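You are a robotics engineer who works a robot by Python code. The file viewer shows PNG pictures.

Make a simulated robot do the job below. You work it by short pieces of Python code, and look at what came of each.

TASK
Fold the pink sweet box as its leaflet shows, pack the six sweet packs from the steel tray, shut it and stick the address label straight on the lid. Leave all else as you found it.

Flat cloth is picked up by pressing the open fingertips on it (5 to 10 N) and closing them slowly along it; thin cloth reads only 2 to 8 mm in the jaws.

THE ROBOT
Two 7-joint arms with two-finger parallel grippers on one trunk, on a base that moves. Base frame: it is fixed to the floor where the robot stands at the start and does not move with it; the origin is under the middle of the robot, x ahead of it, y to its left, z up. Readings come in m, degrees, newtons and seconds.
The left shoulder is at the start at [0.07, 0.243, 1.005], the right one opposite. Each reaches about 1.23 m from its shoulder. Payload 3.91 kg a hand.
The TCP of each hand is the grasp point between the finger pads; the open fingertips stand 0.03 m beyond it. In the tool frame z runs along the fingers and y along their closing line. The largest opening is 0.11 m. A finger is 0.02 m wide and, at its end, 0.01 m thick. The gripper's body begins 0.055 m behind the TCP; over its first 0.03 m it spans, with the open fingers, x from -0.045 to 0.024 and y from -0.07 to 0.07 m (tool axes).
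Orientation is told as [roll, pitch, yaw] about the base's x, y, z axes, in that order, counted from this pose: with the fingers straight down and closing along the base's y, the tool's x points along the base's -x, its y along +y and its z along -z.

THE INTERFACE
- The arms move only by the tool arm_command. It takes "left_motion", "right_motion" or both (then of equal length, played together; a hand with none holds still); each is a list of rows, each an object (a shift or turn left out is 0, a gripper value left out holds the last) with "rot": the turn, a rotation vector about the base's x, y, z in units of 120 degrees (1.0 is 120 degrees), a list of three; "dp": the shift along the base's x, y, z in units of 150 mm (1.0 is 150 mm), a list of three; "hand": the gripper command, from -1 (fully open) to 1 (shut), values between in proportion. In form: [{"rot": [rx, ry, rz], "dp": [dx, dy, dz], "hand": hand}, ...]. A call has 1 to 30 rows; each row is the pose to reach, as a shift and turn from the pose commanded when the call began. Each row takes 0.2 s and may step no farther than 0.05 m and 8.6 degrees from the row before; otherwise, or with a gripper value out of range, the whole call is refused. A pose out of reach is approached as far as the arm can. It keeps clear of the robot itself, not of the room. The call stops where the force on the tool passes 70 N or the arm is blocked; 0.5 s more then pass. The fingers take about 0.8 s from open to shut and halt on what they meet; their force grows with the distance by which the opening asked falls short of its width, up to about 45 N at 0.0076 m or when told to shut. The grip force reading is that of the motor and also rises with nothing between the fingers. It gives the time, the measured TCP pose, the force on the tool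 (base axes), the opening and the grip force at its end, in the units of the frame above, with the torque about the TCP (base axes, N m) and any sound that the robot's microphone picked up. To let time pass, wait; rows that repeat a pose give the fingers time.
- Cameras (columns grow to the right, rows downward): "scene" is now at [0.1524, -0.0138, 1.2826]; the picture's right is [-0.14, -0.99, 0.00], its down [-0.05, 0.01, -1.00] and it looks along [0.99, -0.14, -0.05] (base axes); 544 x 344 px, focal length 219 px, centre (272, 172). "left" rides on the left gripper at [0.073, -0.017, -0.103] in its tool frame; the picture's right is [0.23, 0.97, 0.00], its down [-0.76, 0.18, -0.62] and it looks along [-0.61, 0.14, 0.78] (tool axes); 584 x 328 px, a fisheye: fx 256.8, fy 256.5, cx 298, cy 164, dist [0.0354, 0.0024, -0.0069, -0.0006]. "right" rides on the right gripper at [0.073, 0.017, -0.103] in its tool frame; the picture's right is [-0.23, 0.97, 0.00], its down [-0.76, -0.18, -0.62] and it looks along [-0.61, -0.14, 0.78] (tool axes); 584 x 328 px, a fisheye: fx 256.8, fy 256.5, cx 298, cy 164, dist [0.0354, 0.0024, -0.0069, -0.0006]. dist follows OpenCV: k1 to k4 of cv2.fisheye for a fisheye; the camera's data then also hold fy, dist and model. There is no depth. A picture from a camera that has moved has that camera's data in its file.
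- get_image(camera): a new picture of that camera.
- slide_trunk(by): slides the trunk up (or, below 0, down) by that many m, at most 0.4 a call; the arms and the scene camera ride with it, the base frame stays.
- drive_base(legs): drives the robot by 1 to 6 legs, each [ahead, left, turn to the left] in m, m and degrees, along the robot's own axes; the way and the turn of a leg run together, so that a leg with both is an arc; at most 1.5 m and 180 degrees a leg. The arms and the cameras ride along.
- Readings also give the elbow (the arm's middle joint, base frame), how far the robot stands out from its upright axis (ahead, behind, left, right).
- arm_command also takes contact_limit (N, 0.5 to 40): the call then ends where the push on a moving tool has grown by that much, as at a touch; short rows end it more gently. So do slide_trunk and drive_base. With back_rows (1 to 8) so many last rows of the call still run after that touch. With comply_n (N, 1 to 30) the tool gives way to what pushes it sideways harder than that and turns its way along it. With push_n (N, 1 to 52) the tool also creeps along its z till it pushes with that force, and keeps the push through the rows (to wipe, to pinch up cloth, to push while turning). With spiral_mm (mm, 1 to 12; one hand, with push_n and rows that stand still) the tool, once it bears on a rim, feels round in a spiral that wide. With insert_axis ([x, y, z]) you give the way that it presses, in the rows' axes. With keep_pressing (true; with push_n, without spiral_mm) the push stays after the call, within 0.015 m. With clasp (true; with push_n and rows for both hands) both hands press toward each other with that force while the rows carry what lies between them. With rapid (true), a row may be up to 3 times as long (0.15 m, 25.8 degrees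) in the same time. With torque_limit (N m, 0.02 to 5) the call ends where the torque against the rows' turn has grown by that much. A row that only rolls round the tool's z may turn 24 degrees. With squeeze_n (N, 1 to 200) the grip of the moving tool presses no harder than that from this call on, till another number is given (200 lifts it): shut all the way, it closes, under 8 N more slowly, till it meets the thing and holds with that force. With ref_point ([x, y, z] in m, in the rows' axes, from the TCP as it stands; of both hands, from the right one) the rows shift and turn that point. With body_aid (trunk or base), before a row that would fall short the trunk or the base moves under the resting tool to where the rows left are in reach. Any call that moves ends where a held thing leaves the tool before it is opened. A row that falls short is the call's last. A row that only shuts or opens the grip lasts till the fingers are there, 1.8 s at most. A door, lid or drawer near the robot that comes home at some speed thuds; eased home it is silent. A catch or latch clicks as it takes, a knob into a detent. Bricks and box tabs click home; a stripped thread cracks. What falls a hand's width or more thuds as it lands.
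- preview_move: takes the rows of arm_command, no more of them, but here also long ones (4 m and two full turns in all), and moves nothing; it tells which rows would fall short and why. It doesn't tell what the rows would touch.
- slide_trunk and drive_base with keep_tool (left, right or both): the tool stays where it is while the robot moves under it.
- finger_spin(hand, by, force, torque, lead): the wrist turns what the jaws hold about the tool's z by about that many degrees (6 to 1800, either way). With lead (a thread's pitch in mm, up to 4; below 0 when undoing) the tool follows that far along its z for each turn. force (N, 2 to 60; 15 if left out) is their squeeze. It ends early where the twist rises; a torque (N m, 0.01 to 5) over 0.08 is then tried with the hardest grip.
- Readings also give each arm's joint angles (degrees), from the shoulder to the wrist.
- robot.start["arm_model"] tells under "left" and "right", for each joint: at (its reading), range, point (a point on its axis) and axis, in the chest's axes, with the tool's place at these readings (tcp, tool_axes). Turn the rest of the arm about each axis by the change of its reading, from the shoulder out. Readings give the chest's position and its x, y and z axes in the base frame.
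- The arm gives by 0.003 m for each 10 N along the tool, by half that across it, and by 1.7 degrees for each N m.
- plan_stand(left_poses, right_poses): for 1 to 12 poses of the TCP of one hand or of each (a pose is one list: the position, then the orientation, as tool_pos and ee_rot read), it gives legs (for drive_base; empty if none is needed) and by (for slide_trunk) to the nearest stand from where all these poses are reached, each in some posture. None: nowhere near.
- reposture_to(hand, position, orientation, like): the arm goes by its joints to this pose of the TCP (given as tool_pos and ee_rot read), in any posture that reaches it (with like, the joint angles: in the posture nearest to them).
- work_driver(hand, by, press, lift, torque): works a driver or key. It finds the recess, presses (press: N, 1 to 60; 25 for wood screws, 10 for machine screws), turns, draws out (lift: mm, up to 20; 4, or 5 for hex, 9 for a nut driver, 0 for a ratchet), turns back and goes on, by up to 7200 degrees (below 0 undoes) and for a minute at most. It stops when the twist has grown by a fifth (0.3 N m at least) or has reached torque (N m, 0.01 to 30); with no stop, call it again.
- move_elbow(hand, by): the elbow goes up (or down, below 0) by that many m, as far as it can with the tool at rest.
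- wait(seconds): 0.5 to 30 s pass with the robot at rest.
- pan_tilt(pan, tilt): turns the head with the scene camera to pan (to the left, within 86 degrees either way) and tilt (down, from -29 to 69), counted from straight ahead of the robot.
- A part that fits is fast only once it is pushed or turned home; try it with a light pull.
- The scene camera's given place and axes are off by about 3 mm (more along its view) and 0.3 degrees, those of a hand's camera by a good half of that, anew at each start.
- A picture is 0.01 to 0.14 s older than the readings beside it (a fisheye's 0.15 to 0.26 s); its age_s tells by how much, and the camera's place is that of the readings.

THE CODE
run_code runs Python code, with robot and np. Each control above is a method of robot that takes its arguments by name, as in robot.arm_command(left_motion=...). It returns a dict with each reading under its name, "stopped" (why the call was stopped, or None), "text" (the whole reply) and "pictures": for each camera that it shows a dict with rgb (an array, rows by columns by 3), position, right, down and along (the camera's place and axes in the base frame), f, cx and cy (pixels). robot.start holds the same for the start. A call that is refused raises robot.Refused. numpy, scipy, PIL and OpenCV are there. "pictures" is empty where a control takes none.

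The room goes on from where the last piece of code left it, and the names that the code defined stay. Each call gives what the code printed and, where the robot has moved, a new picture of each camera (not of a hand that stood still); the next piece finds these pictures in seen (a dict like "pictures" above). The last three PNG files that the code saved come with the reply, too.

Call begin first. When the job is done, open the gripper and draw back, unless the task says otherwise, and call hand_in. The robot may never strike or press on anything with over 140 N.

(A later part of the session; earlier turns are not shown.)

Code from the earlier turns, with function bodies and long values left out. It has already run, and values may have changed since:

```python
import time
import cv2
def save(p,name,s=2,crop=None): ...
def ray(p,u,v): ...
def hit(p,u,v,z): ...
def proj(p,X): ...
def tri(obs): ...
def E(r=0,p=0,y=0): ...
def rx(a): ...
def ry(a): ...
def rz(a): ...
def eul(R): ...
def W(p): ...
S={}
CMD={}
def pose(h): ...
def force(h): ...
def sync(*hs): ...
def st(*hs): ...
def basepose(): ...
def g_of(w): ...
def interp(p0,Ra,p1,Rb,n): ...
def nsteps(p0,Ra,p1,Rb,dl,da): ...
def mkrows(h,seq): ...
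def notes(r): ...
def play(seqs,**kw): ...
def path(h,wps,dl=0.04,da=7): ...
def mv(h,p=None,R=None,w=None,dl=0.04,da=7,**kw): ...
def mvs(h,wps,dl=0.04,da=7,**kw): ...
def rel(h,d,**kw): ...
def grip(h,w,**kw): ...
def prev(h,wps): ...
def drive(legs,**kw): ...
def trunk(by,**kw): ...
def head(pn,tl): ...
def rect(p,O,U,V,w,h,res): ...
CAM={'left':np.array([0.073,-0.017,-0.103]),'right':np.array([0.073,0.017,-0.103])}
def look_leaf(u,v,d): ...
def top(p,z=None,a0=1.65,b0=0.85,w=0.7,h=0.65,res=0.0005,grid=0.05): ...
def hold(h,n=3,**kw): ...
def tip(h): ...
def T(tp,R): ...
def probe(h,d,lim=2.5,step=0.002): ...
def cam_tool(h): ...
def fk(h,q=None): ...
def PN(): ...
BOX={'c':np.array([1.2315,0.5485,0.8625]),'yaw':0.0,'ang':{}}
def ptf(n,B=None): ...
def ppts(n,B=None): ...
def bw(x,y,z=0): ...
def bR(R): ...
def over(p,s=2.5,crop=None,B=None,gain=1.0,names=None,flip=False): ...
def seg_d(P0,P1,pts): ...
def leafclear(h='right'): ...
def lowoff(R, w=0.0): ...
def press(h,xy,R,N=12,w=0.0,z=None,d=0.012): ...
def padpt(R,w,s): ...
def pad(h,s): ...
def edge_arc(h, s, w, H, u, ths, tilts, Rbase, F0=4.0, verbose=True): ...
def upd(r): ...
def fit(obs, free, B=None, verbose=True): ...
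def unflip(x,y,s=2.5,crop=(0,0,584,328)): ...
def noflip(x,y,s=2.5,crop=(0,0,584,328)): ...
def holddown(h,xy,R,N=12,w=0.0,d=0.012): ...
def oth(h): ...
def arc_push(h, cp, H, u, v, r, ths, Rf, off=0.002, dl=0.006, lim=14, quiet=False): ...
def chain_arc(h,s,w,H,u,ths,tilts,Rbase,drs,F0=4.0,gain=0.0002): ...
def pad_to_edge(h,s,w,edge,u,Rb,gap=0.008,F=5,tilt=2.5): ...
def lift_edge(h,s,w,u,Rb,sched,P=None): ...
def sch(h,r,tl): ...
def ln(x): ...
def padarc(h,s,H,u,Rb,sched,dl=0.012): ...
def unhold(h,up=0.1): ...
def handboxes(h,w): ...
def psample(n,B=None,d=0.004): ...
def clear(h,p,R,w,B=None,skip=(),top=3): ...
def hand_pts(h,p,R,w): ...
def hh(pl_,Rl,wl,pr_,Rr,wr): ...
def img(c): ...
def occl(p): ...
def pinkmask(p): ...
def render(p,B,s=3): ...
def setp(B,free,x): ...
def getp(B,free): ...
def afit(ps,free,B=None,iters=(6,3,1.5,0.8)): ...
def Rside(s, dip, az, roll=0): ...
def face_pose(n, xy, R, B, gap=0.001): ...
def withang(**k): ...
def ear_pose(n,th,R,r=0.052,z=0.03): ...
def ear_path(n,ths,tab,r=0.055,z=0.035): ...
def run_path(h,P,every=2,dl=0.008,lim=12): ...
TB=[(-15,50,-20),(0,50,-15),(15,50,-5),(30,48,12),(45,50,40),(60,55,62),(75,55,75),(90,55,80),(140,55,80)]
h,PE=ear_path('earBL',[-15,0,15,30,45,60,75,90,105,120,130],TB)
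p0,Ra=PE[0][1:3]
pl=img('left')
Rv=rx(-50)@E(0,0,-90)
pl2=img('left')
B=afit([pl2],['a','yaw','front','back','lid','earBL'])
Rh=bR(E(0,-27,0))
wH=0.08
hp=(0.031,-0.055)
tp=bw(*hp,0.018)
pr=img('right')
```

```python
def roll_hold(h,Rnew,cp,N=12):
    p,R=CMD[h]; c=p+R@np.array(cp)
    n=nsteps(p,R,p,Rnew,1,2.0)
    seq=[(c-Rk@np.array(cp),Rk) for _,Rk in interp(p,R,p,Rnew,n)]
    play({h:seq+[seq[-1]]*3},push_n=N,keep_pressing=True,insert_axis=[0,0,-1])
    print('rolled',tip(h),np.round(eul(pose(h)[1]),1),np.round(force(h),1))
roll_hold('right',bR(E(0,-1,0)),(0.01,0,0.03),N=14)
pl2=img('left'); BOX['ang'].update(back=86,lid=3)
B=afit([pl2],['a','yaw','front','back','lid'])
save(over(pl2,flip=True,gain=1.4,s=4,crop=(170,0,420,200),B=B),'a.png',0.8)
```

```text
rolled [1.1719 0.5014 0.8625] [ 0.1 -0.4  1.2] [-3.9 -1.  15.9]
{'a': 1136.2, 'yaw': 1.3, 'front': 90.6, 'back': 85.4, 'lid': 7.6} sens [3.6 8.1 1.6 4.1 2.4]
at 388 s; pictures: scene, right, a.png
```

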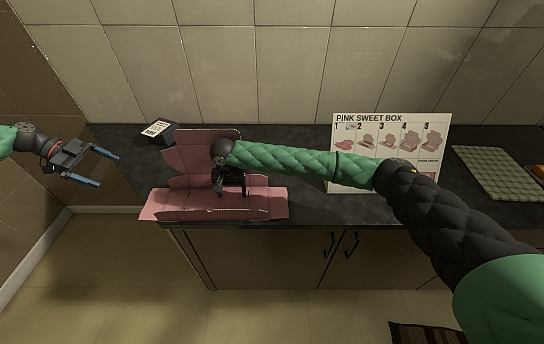

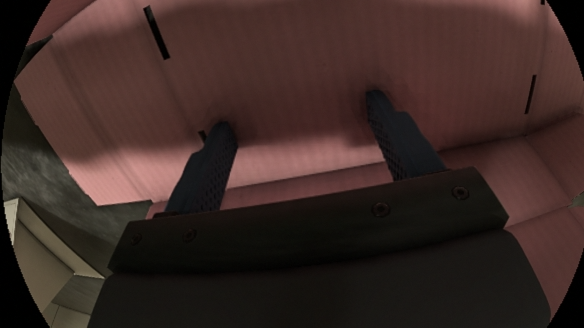

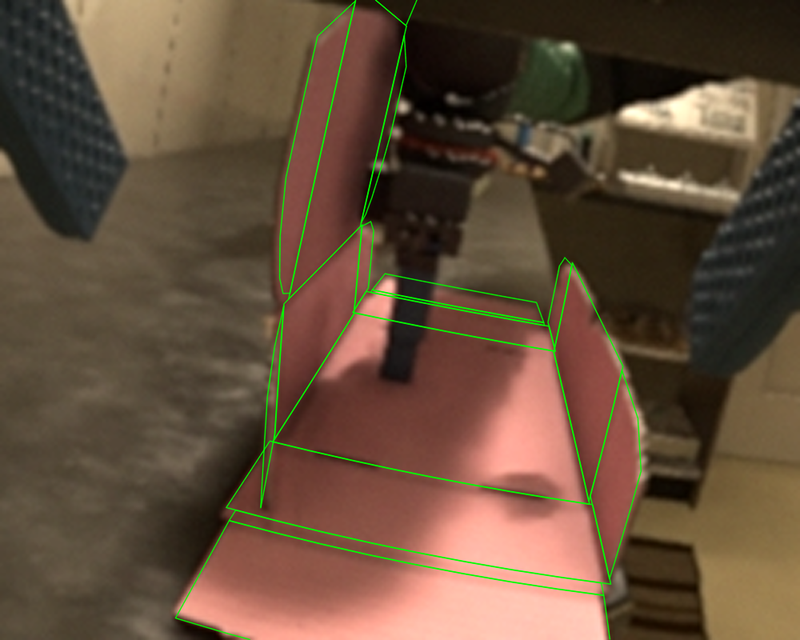

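```python
BOX['c'][:2]=[1.138,0.554]; BOX['ang'].update(front=89,back=87,lid=6,earBL=8)
TB=[(-15,50,-20),(0,50,-15),(15,50,-5),(30,50,10),(45,50,28),(60,52,42),(75,54,52),(90,55,58),(140,55,64)]
def ear_path(n,ths,tab,r=0.055,z=0.022):
    s=1 if n[-1]=='L' else -1; h='left' if s==1 else 'right'; tab=np.array(tab,float); out=[]
    for th in ths:
        R=Rside(s,np.interp(th,tab[:,0],tab[:,1]),np.interp(th,tab[:,0],tab[:,2]))
        p,B=ear_pose(n,th,R,r,z)
        B['ang'][n]=max(th,0)
        c=clear(h,p,R,0,B,skip=[('tip',n),('tip','table'),('tip','side'),('tip','base')],top=4)
        c=[k for k in c if k[0]<2 or not (k[1].startswith('fing') and k[2]==n)][:2]
        o=pose(oth(h)); d=hh(p,R,0,*o,S['right_width']) if h=='left' else hh(*o,S['left_width'],p,R,0)
        out.append((th,p,R,c,d))
    return h,out
h,PE=ear_path('earBL',[-12,0,15,30,45,60,75,90,105,120,130],TB)
for q in PE: print(q[0],q[3],q[4])
```

```text
-12 [(26, 'tip-1', 'spineL'), (30, 'tip-1', 'innerL')] 156
0 [(0, 'fing-1', 'earBL'), (18, 'tip-1', 'spineL')] 157
15 [(17, 'tip-1', 'spineL'), (18, 'tip+1', 'spineL')] 159
30 [(19, 'tip+1', 'spineL'), (20, 'tip-1', 'spineL')] 155
45 [(1, 'fing-1', 'earBL'), (22, 'tip+1', 'spineL')] 135
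60 [(1, 'fing-1', 'earBL'), (17, 'body', 'earFL')] 109
75 [(14, 'body', 'earFL'), (16, 'body', 'front')] 85
90 [(11, 'body', 'front'), (16, 'body', 'earFL')] 67
105 [(11, 'body', 'front'), (22, 'body', 'earFL')] 53
120 [(13, 'body', 'front'), (24, 'cam', 'earFL')] 38
130 [(16, 'body', 'front'), (21, 'cam', 'earFL')] 28
at 388 s; pictures: none, as the robot has not moved
```

```python
TB=[(-15,50,-22),(0,50,-18),(15,50,-5),(30,50,8),(45,50,25),(60,53,40),(75,56,50),(90,57,54),(140,56,56)]
h,PE=ear_path('earBL',[-12,0,15,30,45,60,75,90,105,120,130],TB,z=0.024)
print([(q[0],q[3][0],q[4]) for q in PE])
sync('left')
p0,Ra=PE[0][1:3]
mv('left',p0-Ra[:,2]*0.09,Ra,w=0.0); hold('left',2); sync('left')
mv('left',p0,Ra,dl=0.015)
ok=run_path('left',PE[1:],every=1,lim=7)
BOX['ang']['earBL']=130
pr=img('right'); save(over(pr,flip=True,gain=1.6,s=2),'a.png',1)
```

```text
[(-12, (27, 'tip-1', 'spineL'), 154), (0, (0, 'fing-1', 'earBL'), 156), (15, (1, 'fing-1', 'earBL'), 158), (30, (20, 'tip+1', 'spineL'), 155), (45, (23, 'tip+1', 'spineL'), 139), (60, (1, 'fing-1', 'earBL'), 110), (75, (18, 'body', 'earFL'), 85), (90, (15, 'body', 'front'), 69), (105, (15, 'body', 'front'), 57), (120, (15, 'body', 'front'), 44), (130, (16, 'body', 'dustL'), 34)]
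0 err [-0.6 -3.  -1.3] F [-0.8  0.  -0.4] [-1.9 -1.9 15.4]
15 err [-1.6 -1.9 -1.1] F [0.7 0.6 0.4] [-2.5 -1.6 15. ]
30 err [-1.  -1.4 -0.6] F [ 0.3  0.7 -0.5] [-2.9 -1.3 15.9]
45 err [-3.6 -1.8 -1. ] F [0.7 0.5 0.9] [-0.1 -1.2 12.4]
60 err [-3.4 -1.8  0.5] F [ 1.3  0.9 -0.9] [-1.7 -2.7 13.5]
75 err [-4.2 -3.  -0. ] F [ 0.1 -0.2 -0.7] [ 0.6 -2.1 13.6]
90 err [-3.1 -0.6 -0.9] F [ 0.2 -0.7  0.5] [ 0.2 -1.  14.9]
105 err [-2.7 -1.2 -2.7] F [-0.4  0.9  0.5] [ 0.4 -1.4 13.8]
120 err [-1.8 -3.7 -2.3] F [-0.4 -0.3 -0.6] [ 0.7 -1.7 15.5]
130 err [-4.1 -2.2 -1.5] F [-1.   1.2  0.6] [ 0.1 -1.7 14.7]
at 409 s; pictures: scene, left, a.png
```

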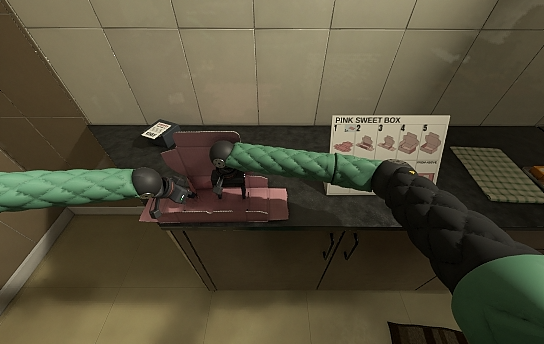

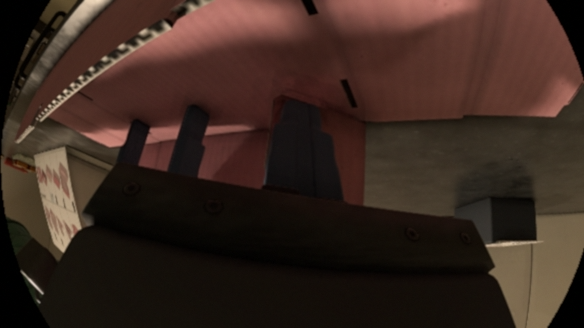

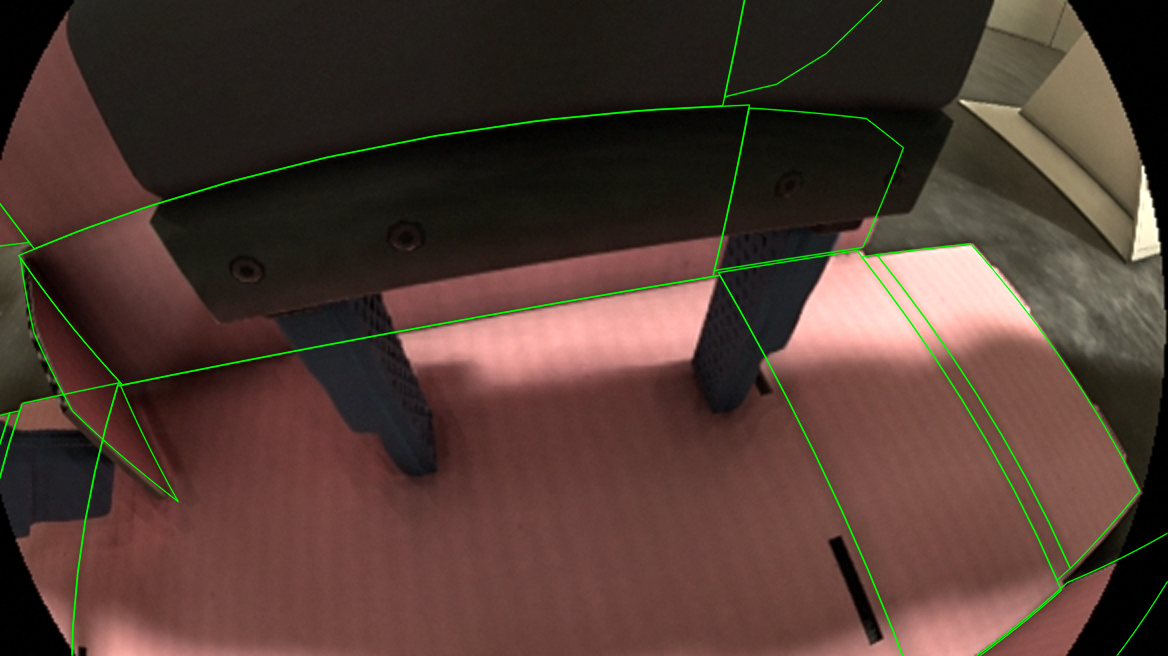

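```python
ok=run_path('left',[PE[9],PE[8],PE[7],PE[6]],every=4,lim=7)
BOX['ang']['earBL']=90
pr=img('right'); pl=img('left')
save(np.vstack([over(pr,flip=True,gain=1.6,s=2)[200:,:],over(pl,flip=True,gain=1.6,s=2)[200:,:]]),'a.png',1)
```

```text
75 err [-3.3 -0.4 -0.1] F [-0.5 -0.4  0.8] [-0.2 -1.1 15.1]
at 411 s; pictures: scene, left, a.png
```

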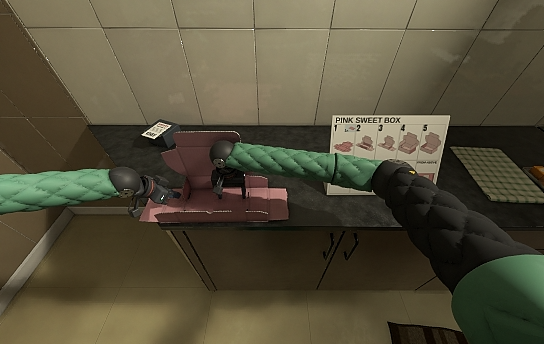

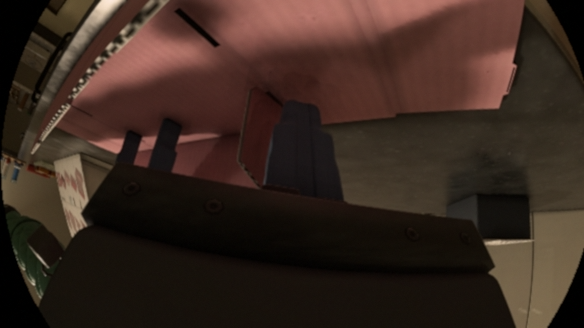

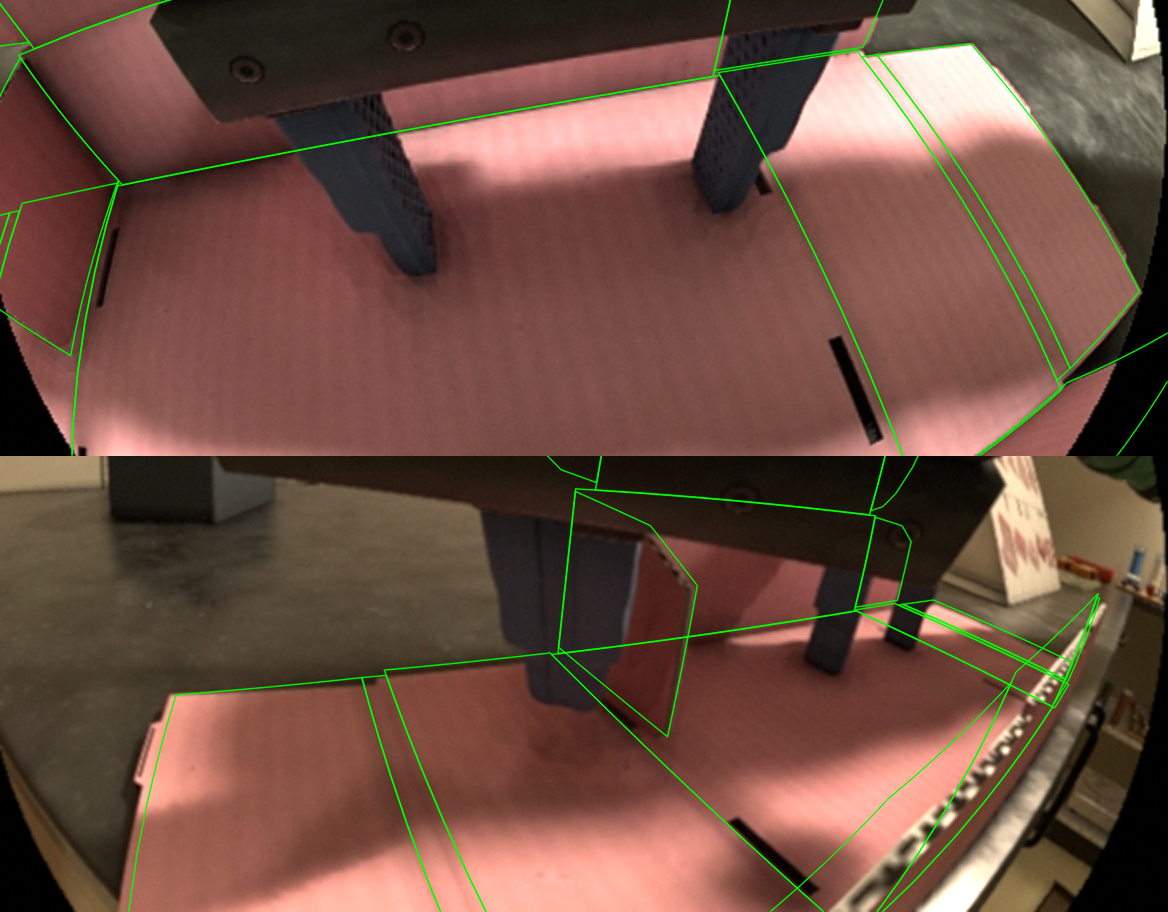

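```python
mv('left',CMD['left'][0]-CMD['left'][1][:,2]*0.10)
roll_hold('right',bR(E(0,-22,0)),(0.01,0,0.03),N=12)
sync('right'); rel('right',(0,0,0.012),dl=0.004)
Rh=bR(E(0,-2,0))
mvs('right',[(T(bw(-0.01,-0.055,0.02),bR(E(0,-14,0))),bR(E(0,-14,0))),(T(bw(-0.055,-0.055,0.02),Rh),Rh)],dl=0.012)
holddown('right',bw(-0.0635,-0.055),Rh,N=14,w=wH)
BOX['ang'].update(back=92,lid=10,earBL=90,front=89)
for th in (0,30,60,90,110,132):
    res=[]
    for dip in (45,55,65,75):
        for az in (-20,0,20,40,60):
            R=Rside(1,dip,az); p,B=ear_pose('earFL',th,R,r=0.052,z=0.022)
            c=clear('left',p,R,0,B,skip=[('tip','earFL'),('tip','table'),('tip','side'),('tip','base'),('tip','spine'),('tip','inner')],top=4)
            c=[k for k in c if not(k[1].startswith('fing') and k[2]=='earFL' and k[0]>0)] or c
            res.append((c[0][0],dip,az,c[0][1:]))
    res.sort(reverse=True); print(th,[(a,b,c) for a,b,c,d in res[:9]])
```

```text
rolled [1.1722 0.5023 0.8661] [  0.  -22.3   1.2] [-1.5 -2.5 13.2]
STOPPED stopped in row 7 (right hand): the force on the tool changed by as much as was asked; the commanded pose now lies on the row's line, as far along as the tool got
held [1.0783 0.4983 0.8641] low 0.8638 [-0.3 -1.6 13.6]
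0 [(42, 55, 40), (41, 75, 40), (41, 65, 40), (41, 45, 60), (40, 75, 60), (40, 65, 60), (40, 55, 60), (39, 55, 20), (39, 45, 40)]
30 [(43, 65, 0), (40, 75, 40), (40, 75, 20), (40, 65, 60), (40, 65, 40), (40, 65, 20), (39, 75, 60), (39, 55, 60), (39, 55, 40)]
60 [(40, 65, 40), (39, 55, 40), (39, 55, 20), (37, 55, 60), (35, 75, 60), (35, 75, 40), (35, 65, 60), (35, 45, 60), (35, 45, 40)]
90 [(22, 55, 60), (22, 45, 60), (21, 65, 60), (20, 45, 40), (19, 65, 40), (19, 55, 40), (18, 75, 40), (17, 55, 20), (17, 45, 20)]
110 [(17, 45, 20), (16, 55, 20), (15, 45, 40), (14, 65, 40), (14, 55, 40), (13, 75, 40), (13, 65, 20), (10, 45, 0), (7, 55, 0)]
132 [(22, 55, 20), (21, 65, 20), (21, 45, 20), (15, 45, 0), (12, 55, 0), (11, 65, 0), (10, 75, 0), (0, 75, 20), (0, 75, -20)]
at 423 s; pictures: scene, right, left
```

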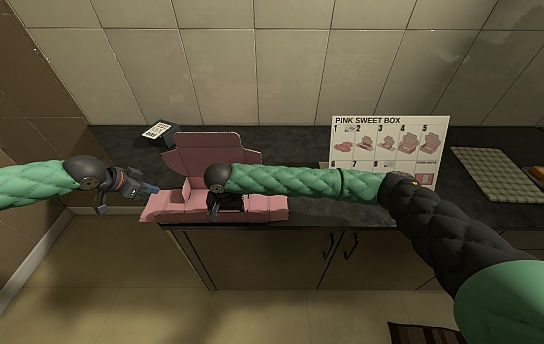

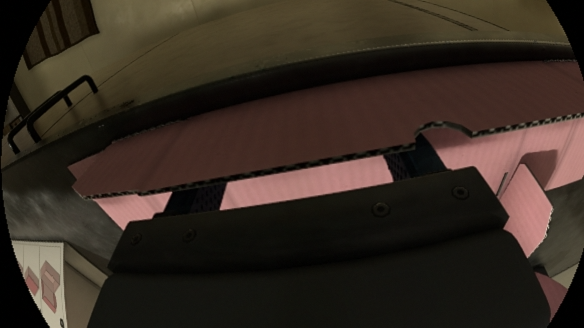

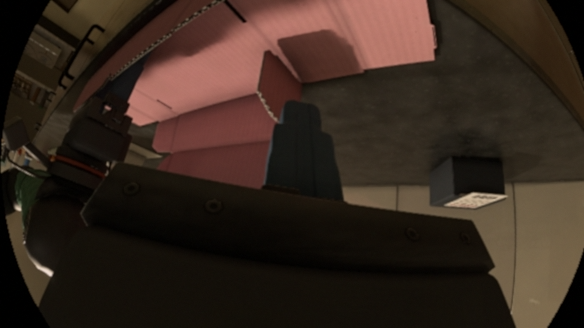

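```python
def settle(h,p,R,n=2):
    # go to the pose, then correct by the mean of measured poses
    mv(h,p,R,dl=0.015); hold(h,2)
    e=[]
    for d in ((0,0,0.002),(0,0,-0.002)):
        rel(h,d); hold(h,1); e.append(pose(h)[0]-CMD[h][0])
    e=np.mean(e,0); CMD[h]=(CMD[h][0]+e,CMD[h][1]); mv(h,p,R)
    return np.round(e*1000,1)
TF=[(-15,55,35),(0,55,32),(45,55,24),(90,55,22),(140,55,20)]
h,PE=ear_path('earFL',[-14,0,15,30,45,60,75,90,105,120,132],TF,r=0.052,z=0.022)
print([(q[0],q[3][0],q[4]) for q in PE])
p0,Ra=PE[0][1:3]
sync('left')
mvs('left',[(p0-Ra[:,2]*0.10+[0,0,0.03],Ra,0.0),(p0-Ra[:,2]*0.08,Ra)])
print(settle('left',p0,Ra))
ok=run_path('left',PE[1:],every=2,lim=7)
pl=img('left'); im1=over(pl,flip=True,gain=1.6,s=2,B=withang(earFL=132))[200:]
if ok: run_path('left',[PE[9],PE[8],PE[7],PE[6]],every=4,lim=7)
BOX['ang']['earFL']=90
pl=img('left'); save(np.vstack([im1,over(pl,flip=True,gain=1.6,s=2)[200:]]),'a.png',1)
```

```text
[(-14, (31, 'tip+1', 'spineL'), 141), (0, (21, 'tip+1', 'spineL'), 142), (15, (17, 'tip+1', 'spineL'), 141), (30, (19, 'tip+1', 'spineL'), 137), (45, (23, 'tip+1', 'spineL'), 131), (60, (31, 'tip+1', 'spineL'), 119), (75, (27, 'tip+1', 'earBL'), 108), (90, (17, 'tip+1', 'earBL'), 97), (105, (15, 'tip+1', 'earBL'), 85), (120, (17, 'fing+1', 'earBL'), 72), (132, (22, 'fing-1', 'front'), 63)]
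[ 0.5 -0.1  1. ]
15 err [-2.4 -0.9 -0.6] F [-0.8  0.4 -0.6] [-0.6 -0.9 13.2]
45 err [-2.8 -0.8  0.1] F [-1.4  0.  -1.6] [-0.5 -0.6 12.8]
75 err [-1.3  0.1 -0.3] F [-0.1  0.8 -0.1] [ 0.1 -0.6 12.8]
105 err [-0.8 -0.4 -2.2] F [-0.6  0.6 -0.2] [-0.1 -0.2 13. ]
132 err [-1.3 -0.9  0.2] F [0.3 0.7 1.3] [-0.9 -0.4 13.2]
75 err [-1.1 -0.6 -2.1] F [ 0.5 -0.4 -0.9] [ 0.7 -2.5 13.9]
at 442 s; pictures: scene, left, a.png
```

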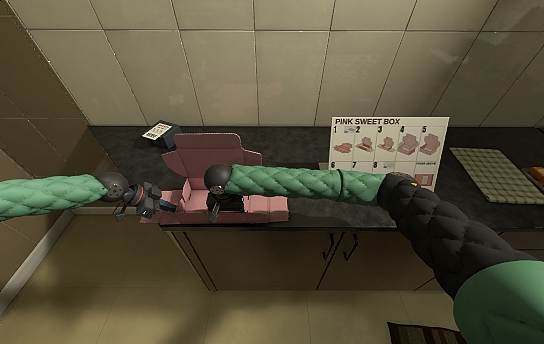

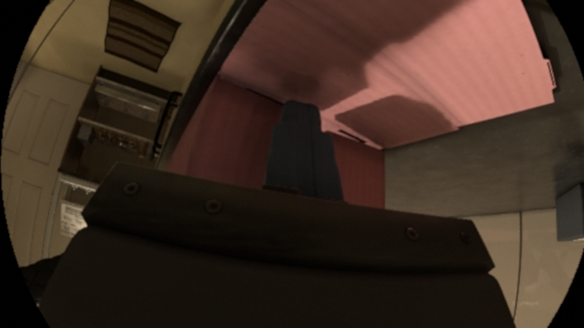

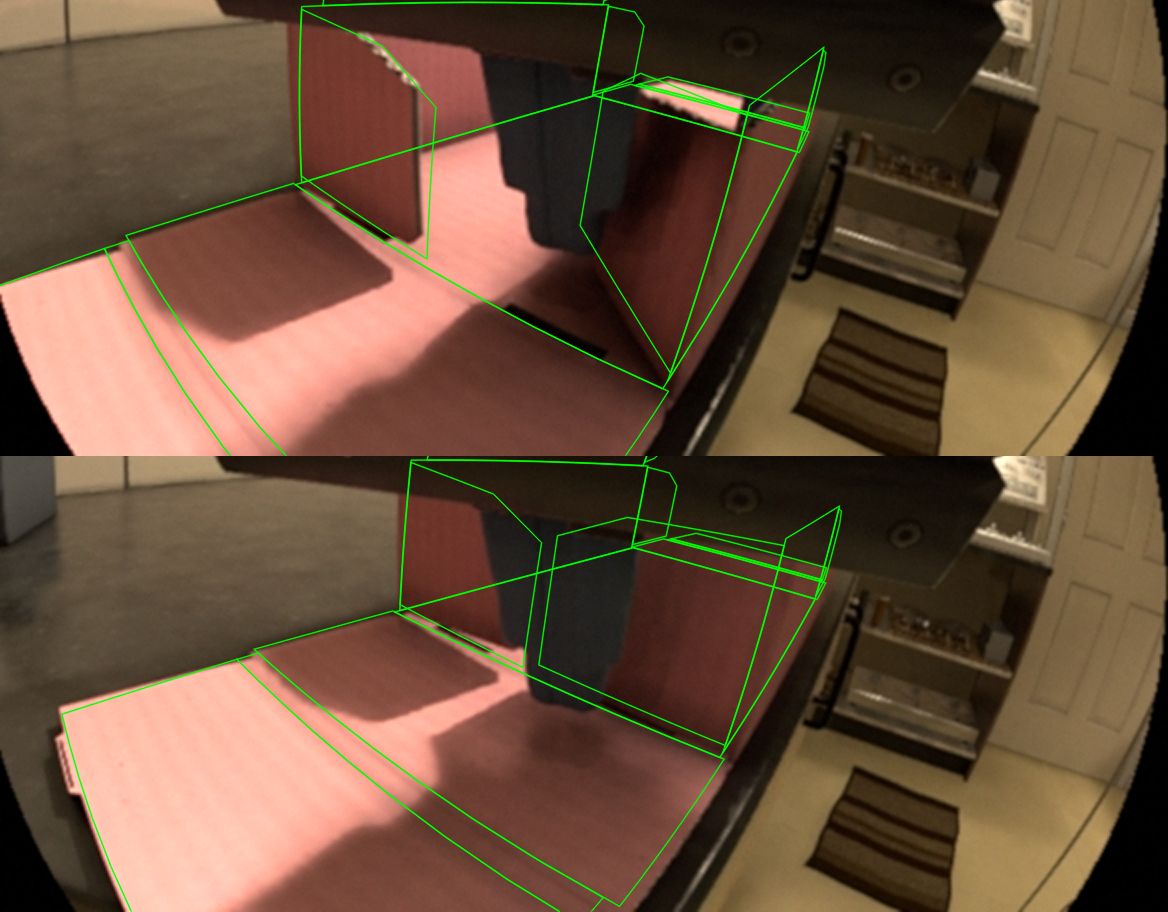

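```python
mv('left',CMD['left'][0]-CMD['left'][1][:,2]*0.12)
mv('left',(1.10,0.88,1.10),rx(-30)@E(0,0,-90),w=0.08)
sync('right'); rel('right',(0.004,0,0.012),dl=0.004); rel('right',(0.0,0,0.07))
mv('right',(1.00,0.56,1.06),E(0,-8,0),w=0.11); time.sleep(.3)
pr=img('right'); pl=img('left')
BOX['ang'].update(back=88)
B=afit([pr,pl],['a','b','yaw','front','back','lid'])
save(over(pr,flip=True,gain=1.3,s=3.2,crop=(110,0,560,200),B=B),'a.png',1)
```

```text
{'a': 1134.1, 'b': 558.1, 'yaw': 1.0, 'front': 90.4, 'back': 88.8, 'lid': 3.0} sens [5.  2.2 9.9 1.7 1.8 1. ]
at 448 s; pictures: scene, right, left, a.png
```

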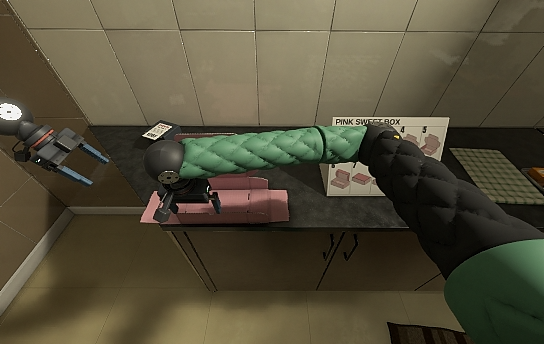

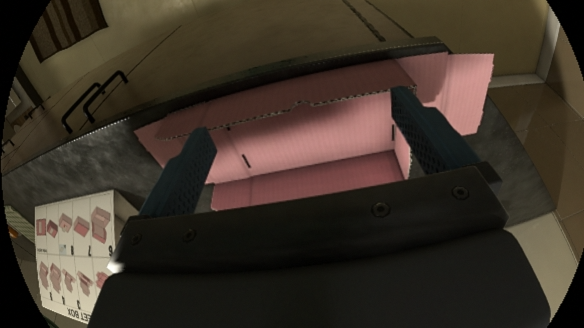

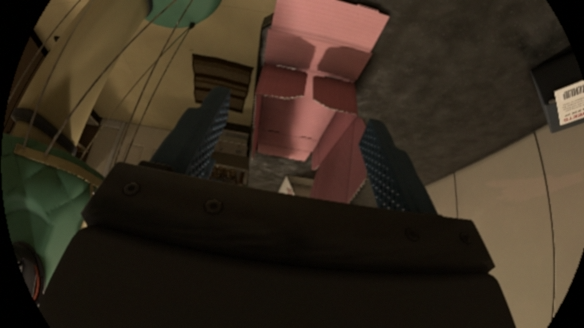

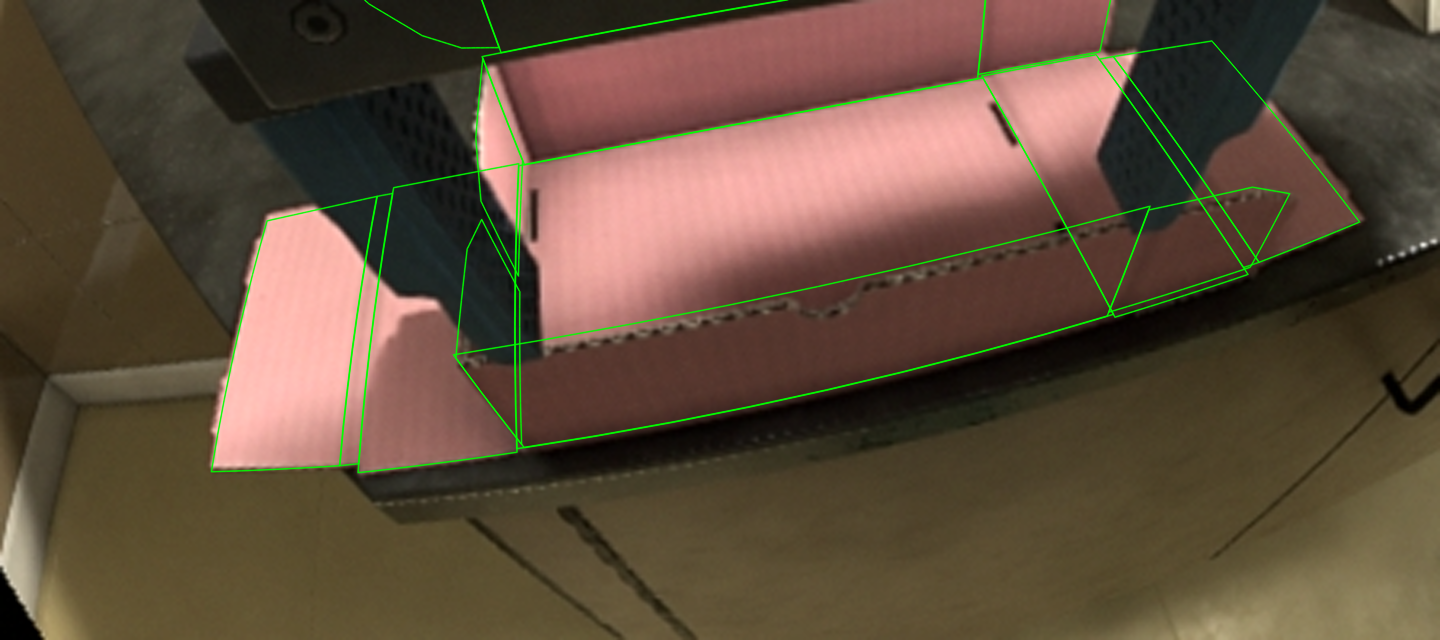

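```python
BOX['c'][:2]=[1.135,0.5565]; BOX['yaw']=1.0; BOX['ang'].update(front=88,back=88,lid=4,tuck=10)
mvs('right',[((1.00,0.33,1.08),E(0,-8,40),0.0)])
Rh=bR(E(0,-14,0)); hp=(0.031,0.05); tp=bw(*hp,0.018)
print([clear('left',T(tp-Rh[:,2]*d,Rh),Rh,wH,top=1) for d in (0.12,0.06,0)])
mvs('left',[((1.02,0.80,1.10),E(0,-14,-45),wH),(T(tp-Rh[:,2]*0.13,Rh),Rh)])
mv('left',T(tp-Rh[:,2]*0.01,Rh),Rh,dl=0.02)
holddown('left',bw(*hp),Rh,N=12,w=wH)
roll_hold('left',bR(E(0,-1,0)),(0.01,0,0.03),N=14)
BOX['ang'].update(back=86,lid=2)
TB=[(-15,53,-16),(0,53,-14),(15,52,-4),(30,50,8),(45,50,25),(60,53,40),(75,56,50),(90,57,54),(140,56,56)]
h,PE=ear_path('earBR',[-12,0,15,30,45,60,75,90,105,120,131],TB,z=0.024)
print([(q[0],q[3][0],q[4]) for q in PE])
p0,Ra=PE[0][1:3]
print([clear('right',p0+np.array(d),Ra,0,top=1) for d in ((-0.12,-0.015,0.09),(-0.06,-0.015,0.09),(-0.03,-0.015,0.09),(0,-0.015,0.08),(0,-0.01,0.04))])
sync('right')
mv('right',p0+[-0.12,-0.015,0.09],Ra); print(leafclear(),fk('right')[0][3])
mv('right',p0+[-0.06,-0.015,0.09],Ra); print(leafclear(),fk('right')[0][3])
```

```text
[[(46, 'body', 'tuck')], [(23, 'tip+1', 'earBL')], [(14, 'fing+1', 'earBL')]]
STOPPED stopped in row 8 (left hand): the force on the tool changed by as much as was asked; the commanded pose now lies on the row's line, as far along as the tool got
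held [1.1649 0.6059 0.8651] low 0.8627 [-1.9  0.9 11.5]
rolled [1.166  0.6063 0.8627] [ 0. -1.  1.] [-1.3  2.7 14.7]
[(-12, (25, 'body', 'dustR'), 152), (0, (-1, 'fing+1', 'earBR'), 153), (15, (0, 'fing+1', 'earBR'), 154), (30, (21, 'tip-1', 'spineR'), 151), (45, (24, 'tip-1', 'spineR'), 135), (60, (1, 'fing+1', 'earBR'), 105), (75, (20, 'body', 'earFR'), 80), (90, (17, 'body', 'front'), 64), (105, (16, 'body', 'front'), 52), (120, (17, 'body', 'front'), 39), (131, (19, 'body', 'front'), 28)]
[[(35, 'body', 'dustR')], [(23, 'body', 'dustR')], [(12, 'tip-1', 'dustR')], [(21, 'tip+1', 'dustR')], [(10, 'tip+1', 'earBR')]]
0.209 [ 0.9755 -0.2215  1.1916]
0.164 [ 0.9915 -0.2035  1.1925]
at 467 s; pictures: scene, right, left
```

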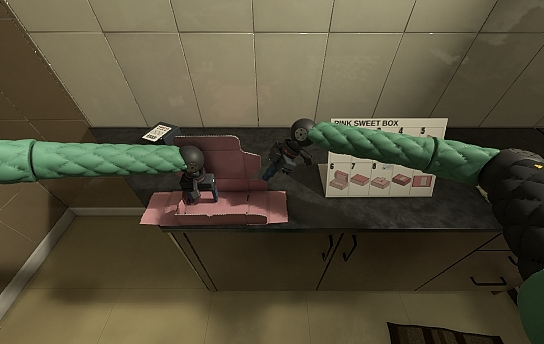

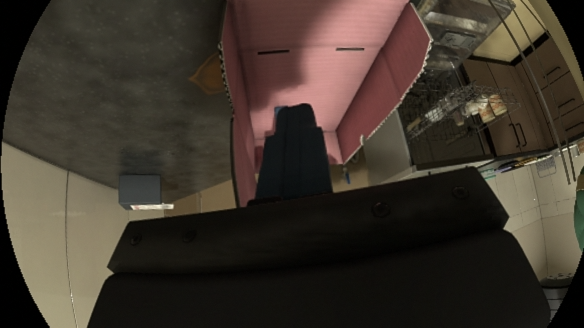

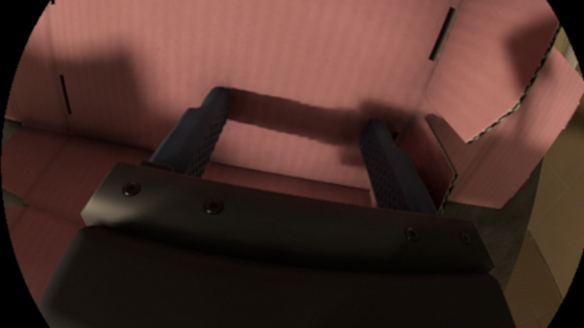

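```python
mv('right',p0+[0,-0.015,0.08],Ra,dl=0.02); print(leafclear())
mv('right',p0+[0.003,-0.01,0.04],Ra,dl=0.02); print(leafclear())
print(settle('right',p0+[0.003,0,0],Ra),leafclear())
ok=run_path('right',PE[1:],every=2,lim=7)
pl=img('left'); im1=over(pl,flip=True,gain=1.6,s=2,B=withang(earBR=131))[200:]
if ok: run_path('right',[PE[9],PE[8],PE[7],PE[6]],every=4,lim=7)
BOX['ang']['earBR']=90
pl=img('left'); save(np.vstack([im1,over(pl,flip=True,gain=1.6,s=2)[200:]]),'a.png',1)
```

```text
0.119
0.102
[-0.4  1.1 -0.1] 0.087
15 err [-0.9 -0.5  2. ] F [ 1.3  0.4 -1.5] [-1.9  1.6 14.1]
45 err [ 0.9 -1.   0.6] F [ 0.1 -0.3 -0.4] [-1.   2.7 13.7]
75 err [-0.7  0.9 -0.5] F [ 0.2 -1.2  0.6] [-0.7  2.8 13.9]
105 err [-0.6 -0.4  0.1] F [-0.4 -0.5 -0.2] [-0.9  1.8 13.9]
131 err [ 0.5 -0.1  1. ] F [-0.5 -0.5  0.1] [-0.9  2.3 13.9]
75 err [ 0.6 -0.9  1.8] F [0.6 0.8 0.4] [-0.9  1.8 14. ]
at 486 s; pictures: scene, right, a.png
```

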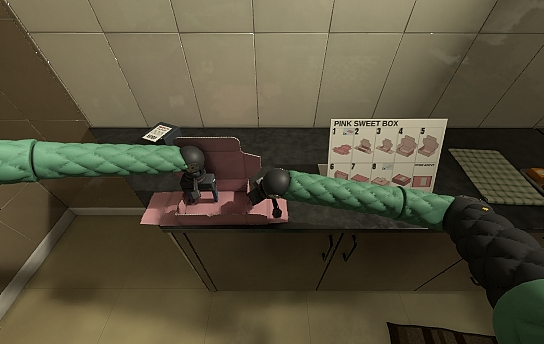

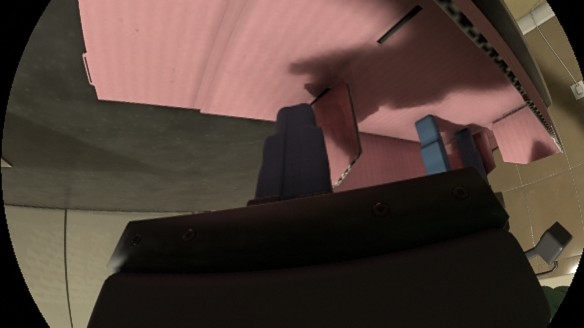

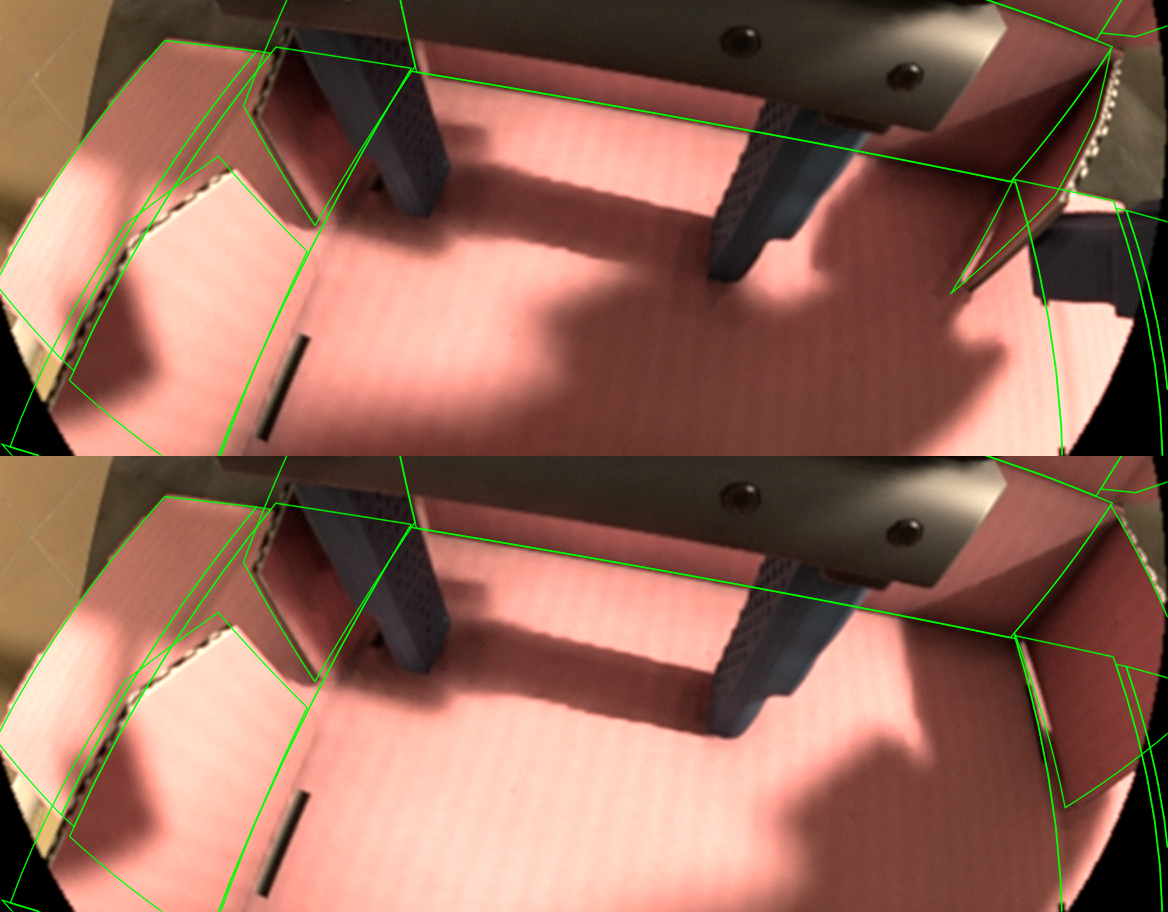

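```python
mv('right',CMD['right'][0]-CMD['right'][1][:,2]*0.11)
roll_hold('left',bR(E(0,-12,0)),(0.01,0,0.03),N=12)
sync('left'); rel('left',(0,0,0.012),dl=0.004)
Rh=bR(E(0,-2,0))
mvs('left',[(T(bw(-0.01,0.045,0.02),bR(E(0,-10,0))),bR(E(0,-10,0))),(T(bw(-0.055,0.045,0.02),Rh),Rh)],dl=0.012)
holddown('left',bw(-0.0635,0.045),Rh,N=14,w=wH)
BOX['ang'].update(back=88,lid=4,earBR=92)
h,PE=ear_path('earFR',[-14,0,15,30,45,60,75,90,105,120,132],TF,r=0.052,z=0.022)
print([(q[0],q[3][0],q[4]) for q in PE])
p0,Ra=PE[0][1:3]
sync('right')
mvs('right',[(p0-Ra[:,2]*0.10+[0,0,0.03],Ra,0.0),(p0-Ra[:,2]*0.08,Ra)])
print(settle('right',p0,Ra))
ok=run_path('right',PE[1:],every=2,lim=7)
if ok: run_path('right',[PE[9],PE[8],PE[7],PE[6]],every=4,lim=7)
BOX['ang']['earFR']=90
mv('right',CMD['right'][0]-CMD['right'][1][:,2]*0.12)
Rv=bR(E(0,0,90)); mv('right',bw(-0.01,-0.20,0.16),Rv,w=0.11); time.sleep(.3)
pr=img('right'); save(over(pr,flip=True,gain=1.4,s=3.2,crop=(110,0,480,220)),'a.png',1)
```

```text
rolled [1.1656 0.6057 0.8645] [ -0.  -12.3   1.1] [-0.9  1.6 14.2]
STOPPED stopped in row 8 (left hand): the force on the tool changed by as much as was asked; the commanded pose now lies on the row's line, as far along as the tool got
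held [1.0716 0.6005 0.8626] low 0.8623 [-1.9 -1.9 12.4]
[(-14, (31, 'tip-1', 'spineR'), 133), (0, (21, 'tip-1', 'spineR'), 134), (15, (17, 'tip-1', 'spineR'), 132), (30, (19, 'tip-1', 'spineR'), 128), (45, (23, 'tip-1', 'spineR'), 122), (60, (31, 'tip-1', 'spineR'), 110), (75, (31, 'tip-1', 'earBR'), 98), (90, (20, 'tip-1', 'earBR'), 87), (105, (16, 'tip-1', 'earBR'), 75), (120, (21, 'fing-1', 'earBR'), 63), (132, (22, 'fing+1', 'front'), 54)]
[-0.8 -0.4 -0. ]
15 err [1.9 0.4 0.9] F [-0.6  0.7 -1.2] [-2.2 -1.1 13. ]
45 err [1.  0.9 0.2] F [-1.3 -1.  -0.7] [-3.   0.1 15. ]
75 err [-0.9  1.2  0.1] F [-0.3 -0.4  0.4] [-1.1 -0.5 13.9]
105 err [-0.6 -0.1  1.3] F [-0.2 -0.8 -0.4] [-2.2 -0.5 14.8]
132 err [-2.2 -1.2  1.4] F [ 0.9 -0.3 -0.2] [-1.6 -0.3 14.9]
75 err [-1.1  1.3  0.8] F [0.2 0.5 0.6] [-1.1 -0.1 14.3]
at 517 s; pictures: scene, right, left, a.png
```

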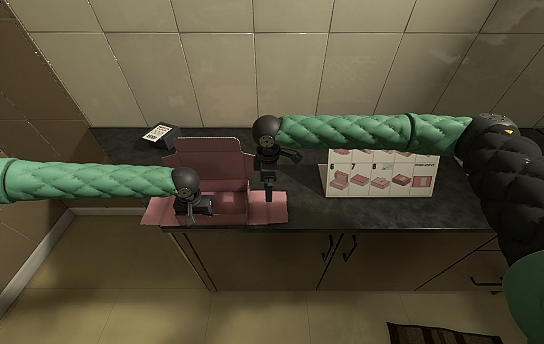

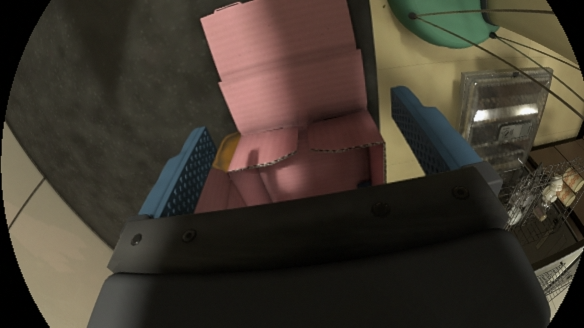

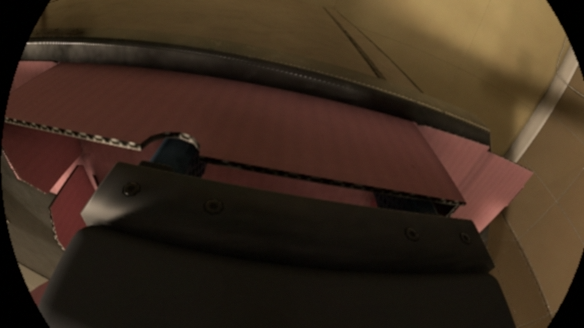

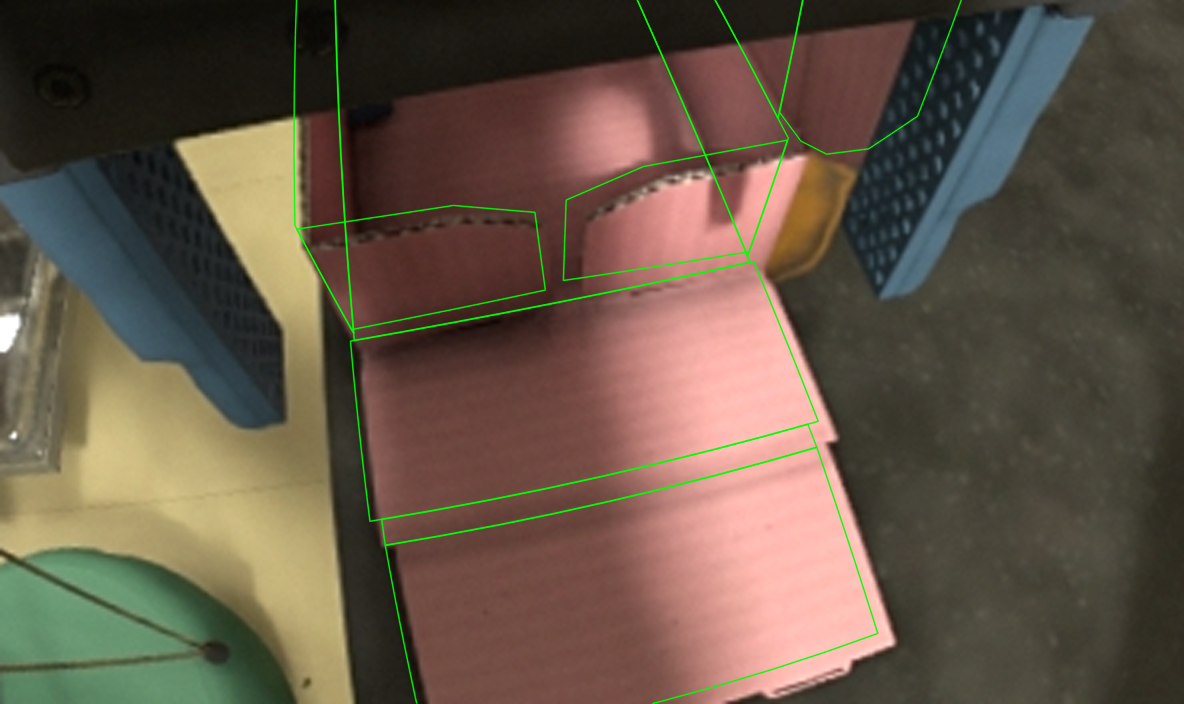

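```python
CV=[]
tg=bw(0,-0.225,0)
for yaw,pit,dist,off in [(90,0,0.25,0),(90,10,0.2,0.0),(130,0,0.24,0),(45,0,0.24,0),(0,0,0.24,0),(0,-10,0.3,0.0),(-30,0,0.26,0),(45,10,0.32,0)]:
    R=rz(yaw)@E(0,pit,0)
    d=R@np.array([-0.38,-0.10,0.92]); c=tg-d*dist/abs(d[2])*1.0
    t=c-R@CAM['right']
    cl=clear('right',t,R,0.11,top=1)
    if cl[0][0]<25: t=t+[0,-0.035,0.01]; cl=clear('right',t,R,0.11,top=1)
    mv('right',t,R); time.sleep(.35)
    p=img('right'); CV.append(p); print(yaw,pit,cl,leafclear())
def local(p,a0=1.24,b0=0.40,w=0.14,h=0.2): return top(p,z=0.8627,a0=a0,b0=b0,w=w,h=h,res=0.0005,grid=0)
def mark(im,a0=1.24,b0=0.40):
    im=im.copy()
    for n in ('innerR','sideR'):
        P=ppts(n); cv2.polylines(im,[np.stack([(b0-P[:,1])/0.0005*16,(a0-P[:,0])/0.0005*16],1).astype(np.int32)],True,(0,255,0),1,cv2.LINE_AA,4)
    return im
T8=[mark(local(p)) for p in CV]
save(np.vstack([np.hstack(T8[:4]),np.hstack(T8[4:])]),'a.png',1)
```

```text
90 0 [(44, 'body', 'dustR')] 0.21
90 10 [(19, 'body', 'dustR')] 0.195
130 0 [(29, 'body', 'dustR')] 0.199
45 0 [(73, 'body', 'dustR')] 0.229
0 0 [(52, 'tip+1', 'earFR')] 0.244
0 -10 [(115, 'tip+1', 'front')] 0.311
-30 0 [(28, 'body', 'dustR')] 0.256
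45 10 [(82, 'body', 'dustR')] 0.261
at 531 s; pictures: scene, right, a.png
```

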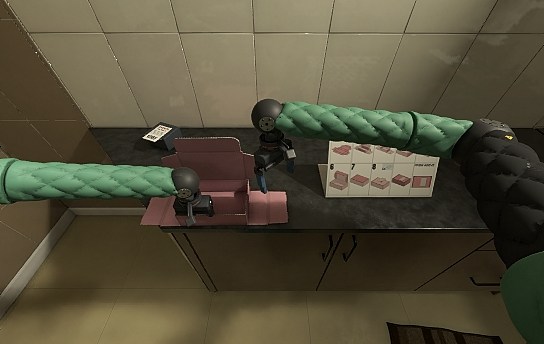

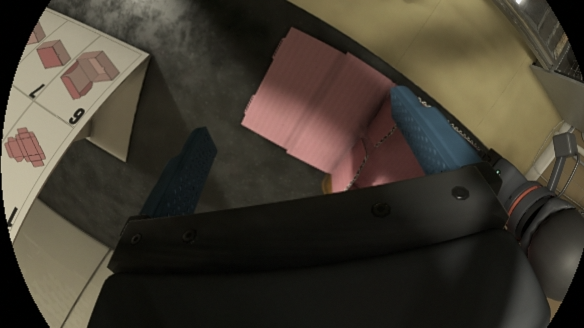

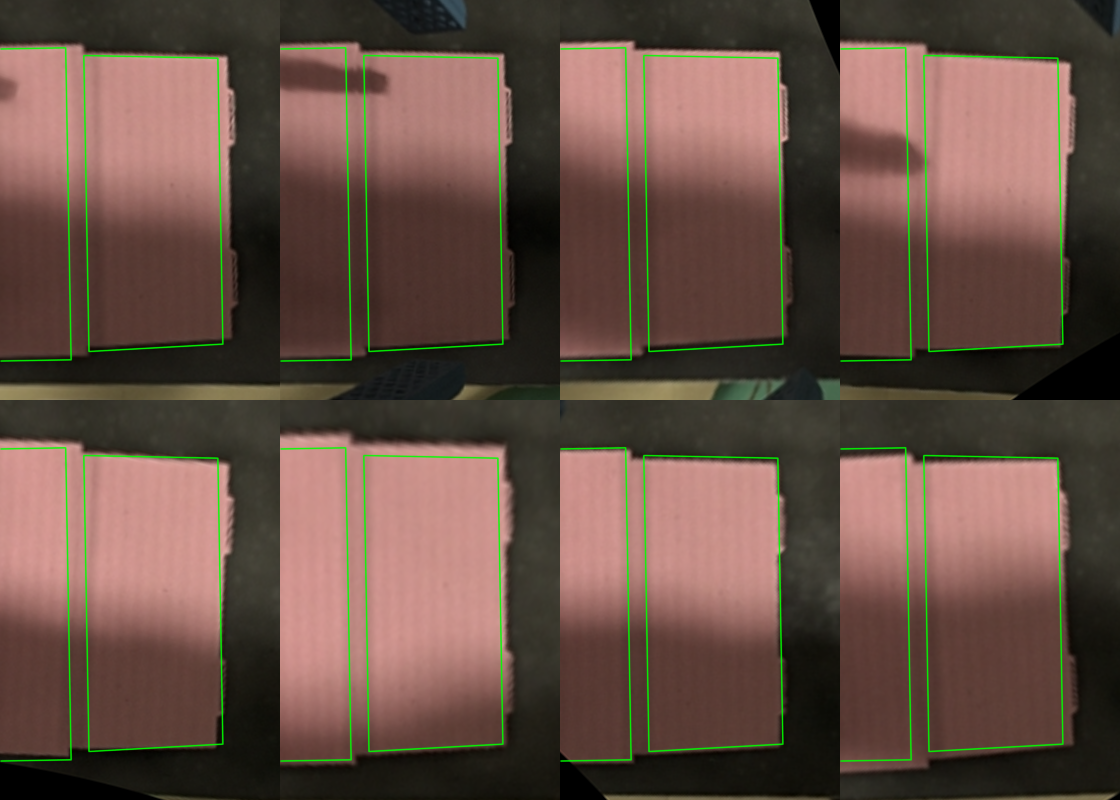

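```python
CV=[]
for yaw,pit,dist,off in [(45,10,0.32,0),(-30,0,0.26,0),(0,-10,0.3,0.0),(0,0,0.24,0),(45,0,0.24,0),(130,0,0.24,0),(90,10,0.2,0.0),(90,0,0.25,0)]:
    R=rz(yaw)@E(0,pit,0)
    d=R@np.array([-0.38,-0.10,0.92]); c=tg-d*dist/abs(d[2])*1.0
    t=c-R@CAM['right']
    cl=clear('right',t,R,0.11,top=1)
    if cl[0][0]<25: t=t+[0,-0.035,0.01]
    mv('right',t,R); hold('right',4)
    p=img('right'); CV.append(p)
T8=[mark(local(p)) for p in CV]
save(np.vstack([np.hstack(T8[:4]),np.hstack(T8[4:])]),'a.png',1)
```

```text
at 551 s; pictures: scene, right, a.png
```

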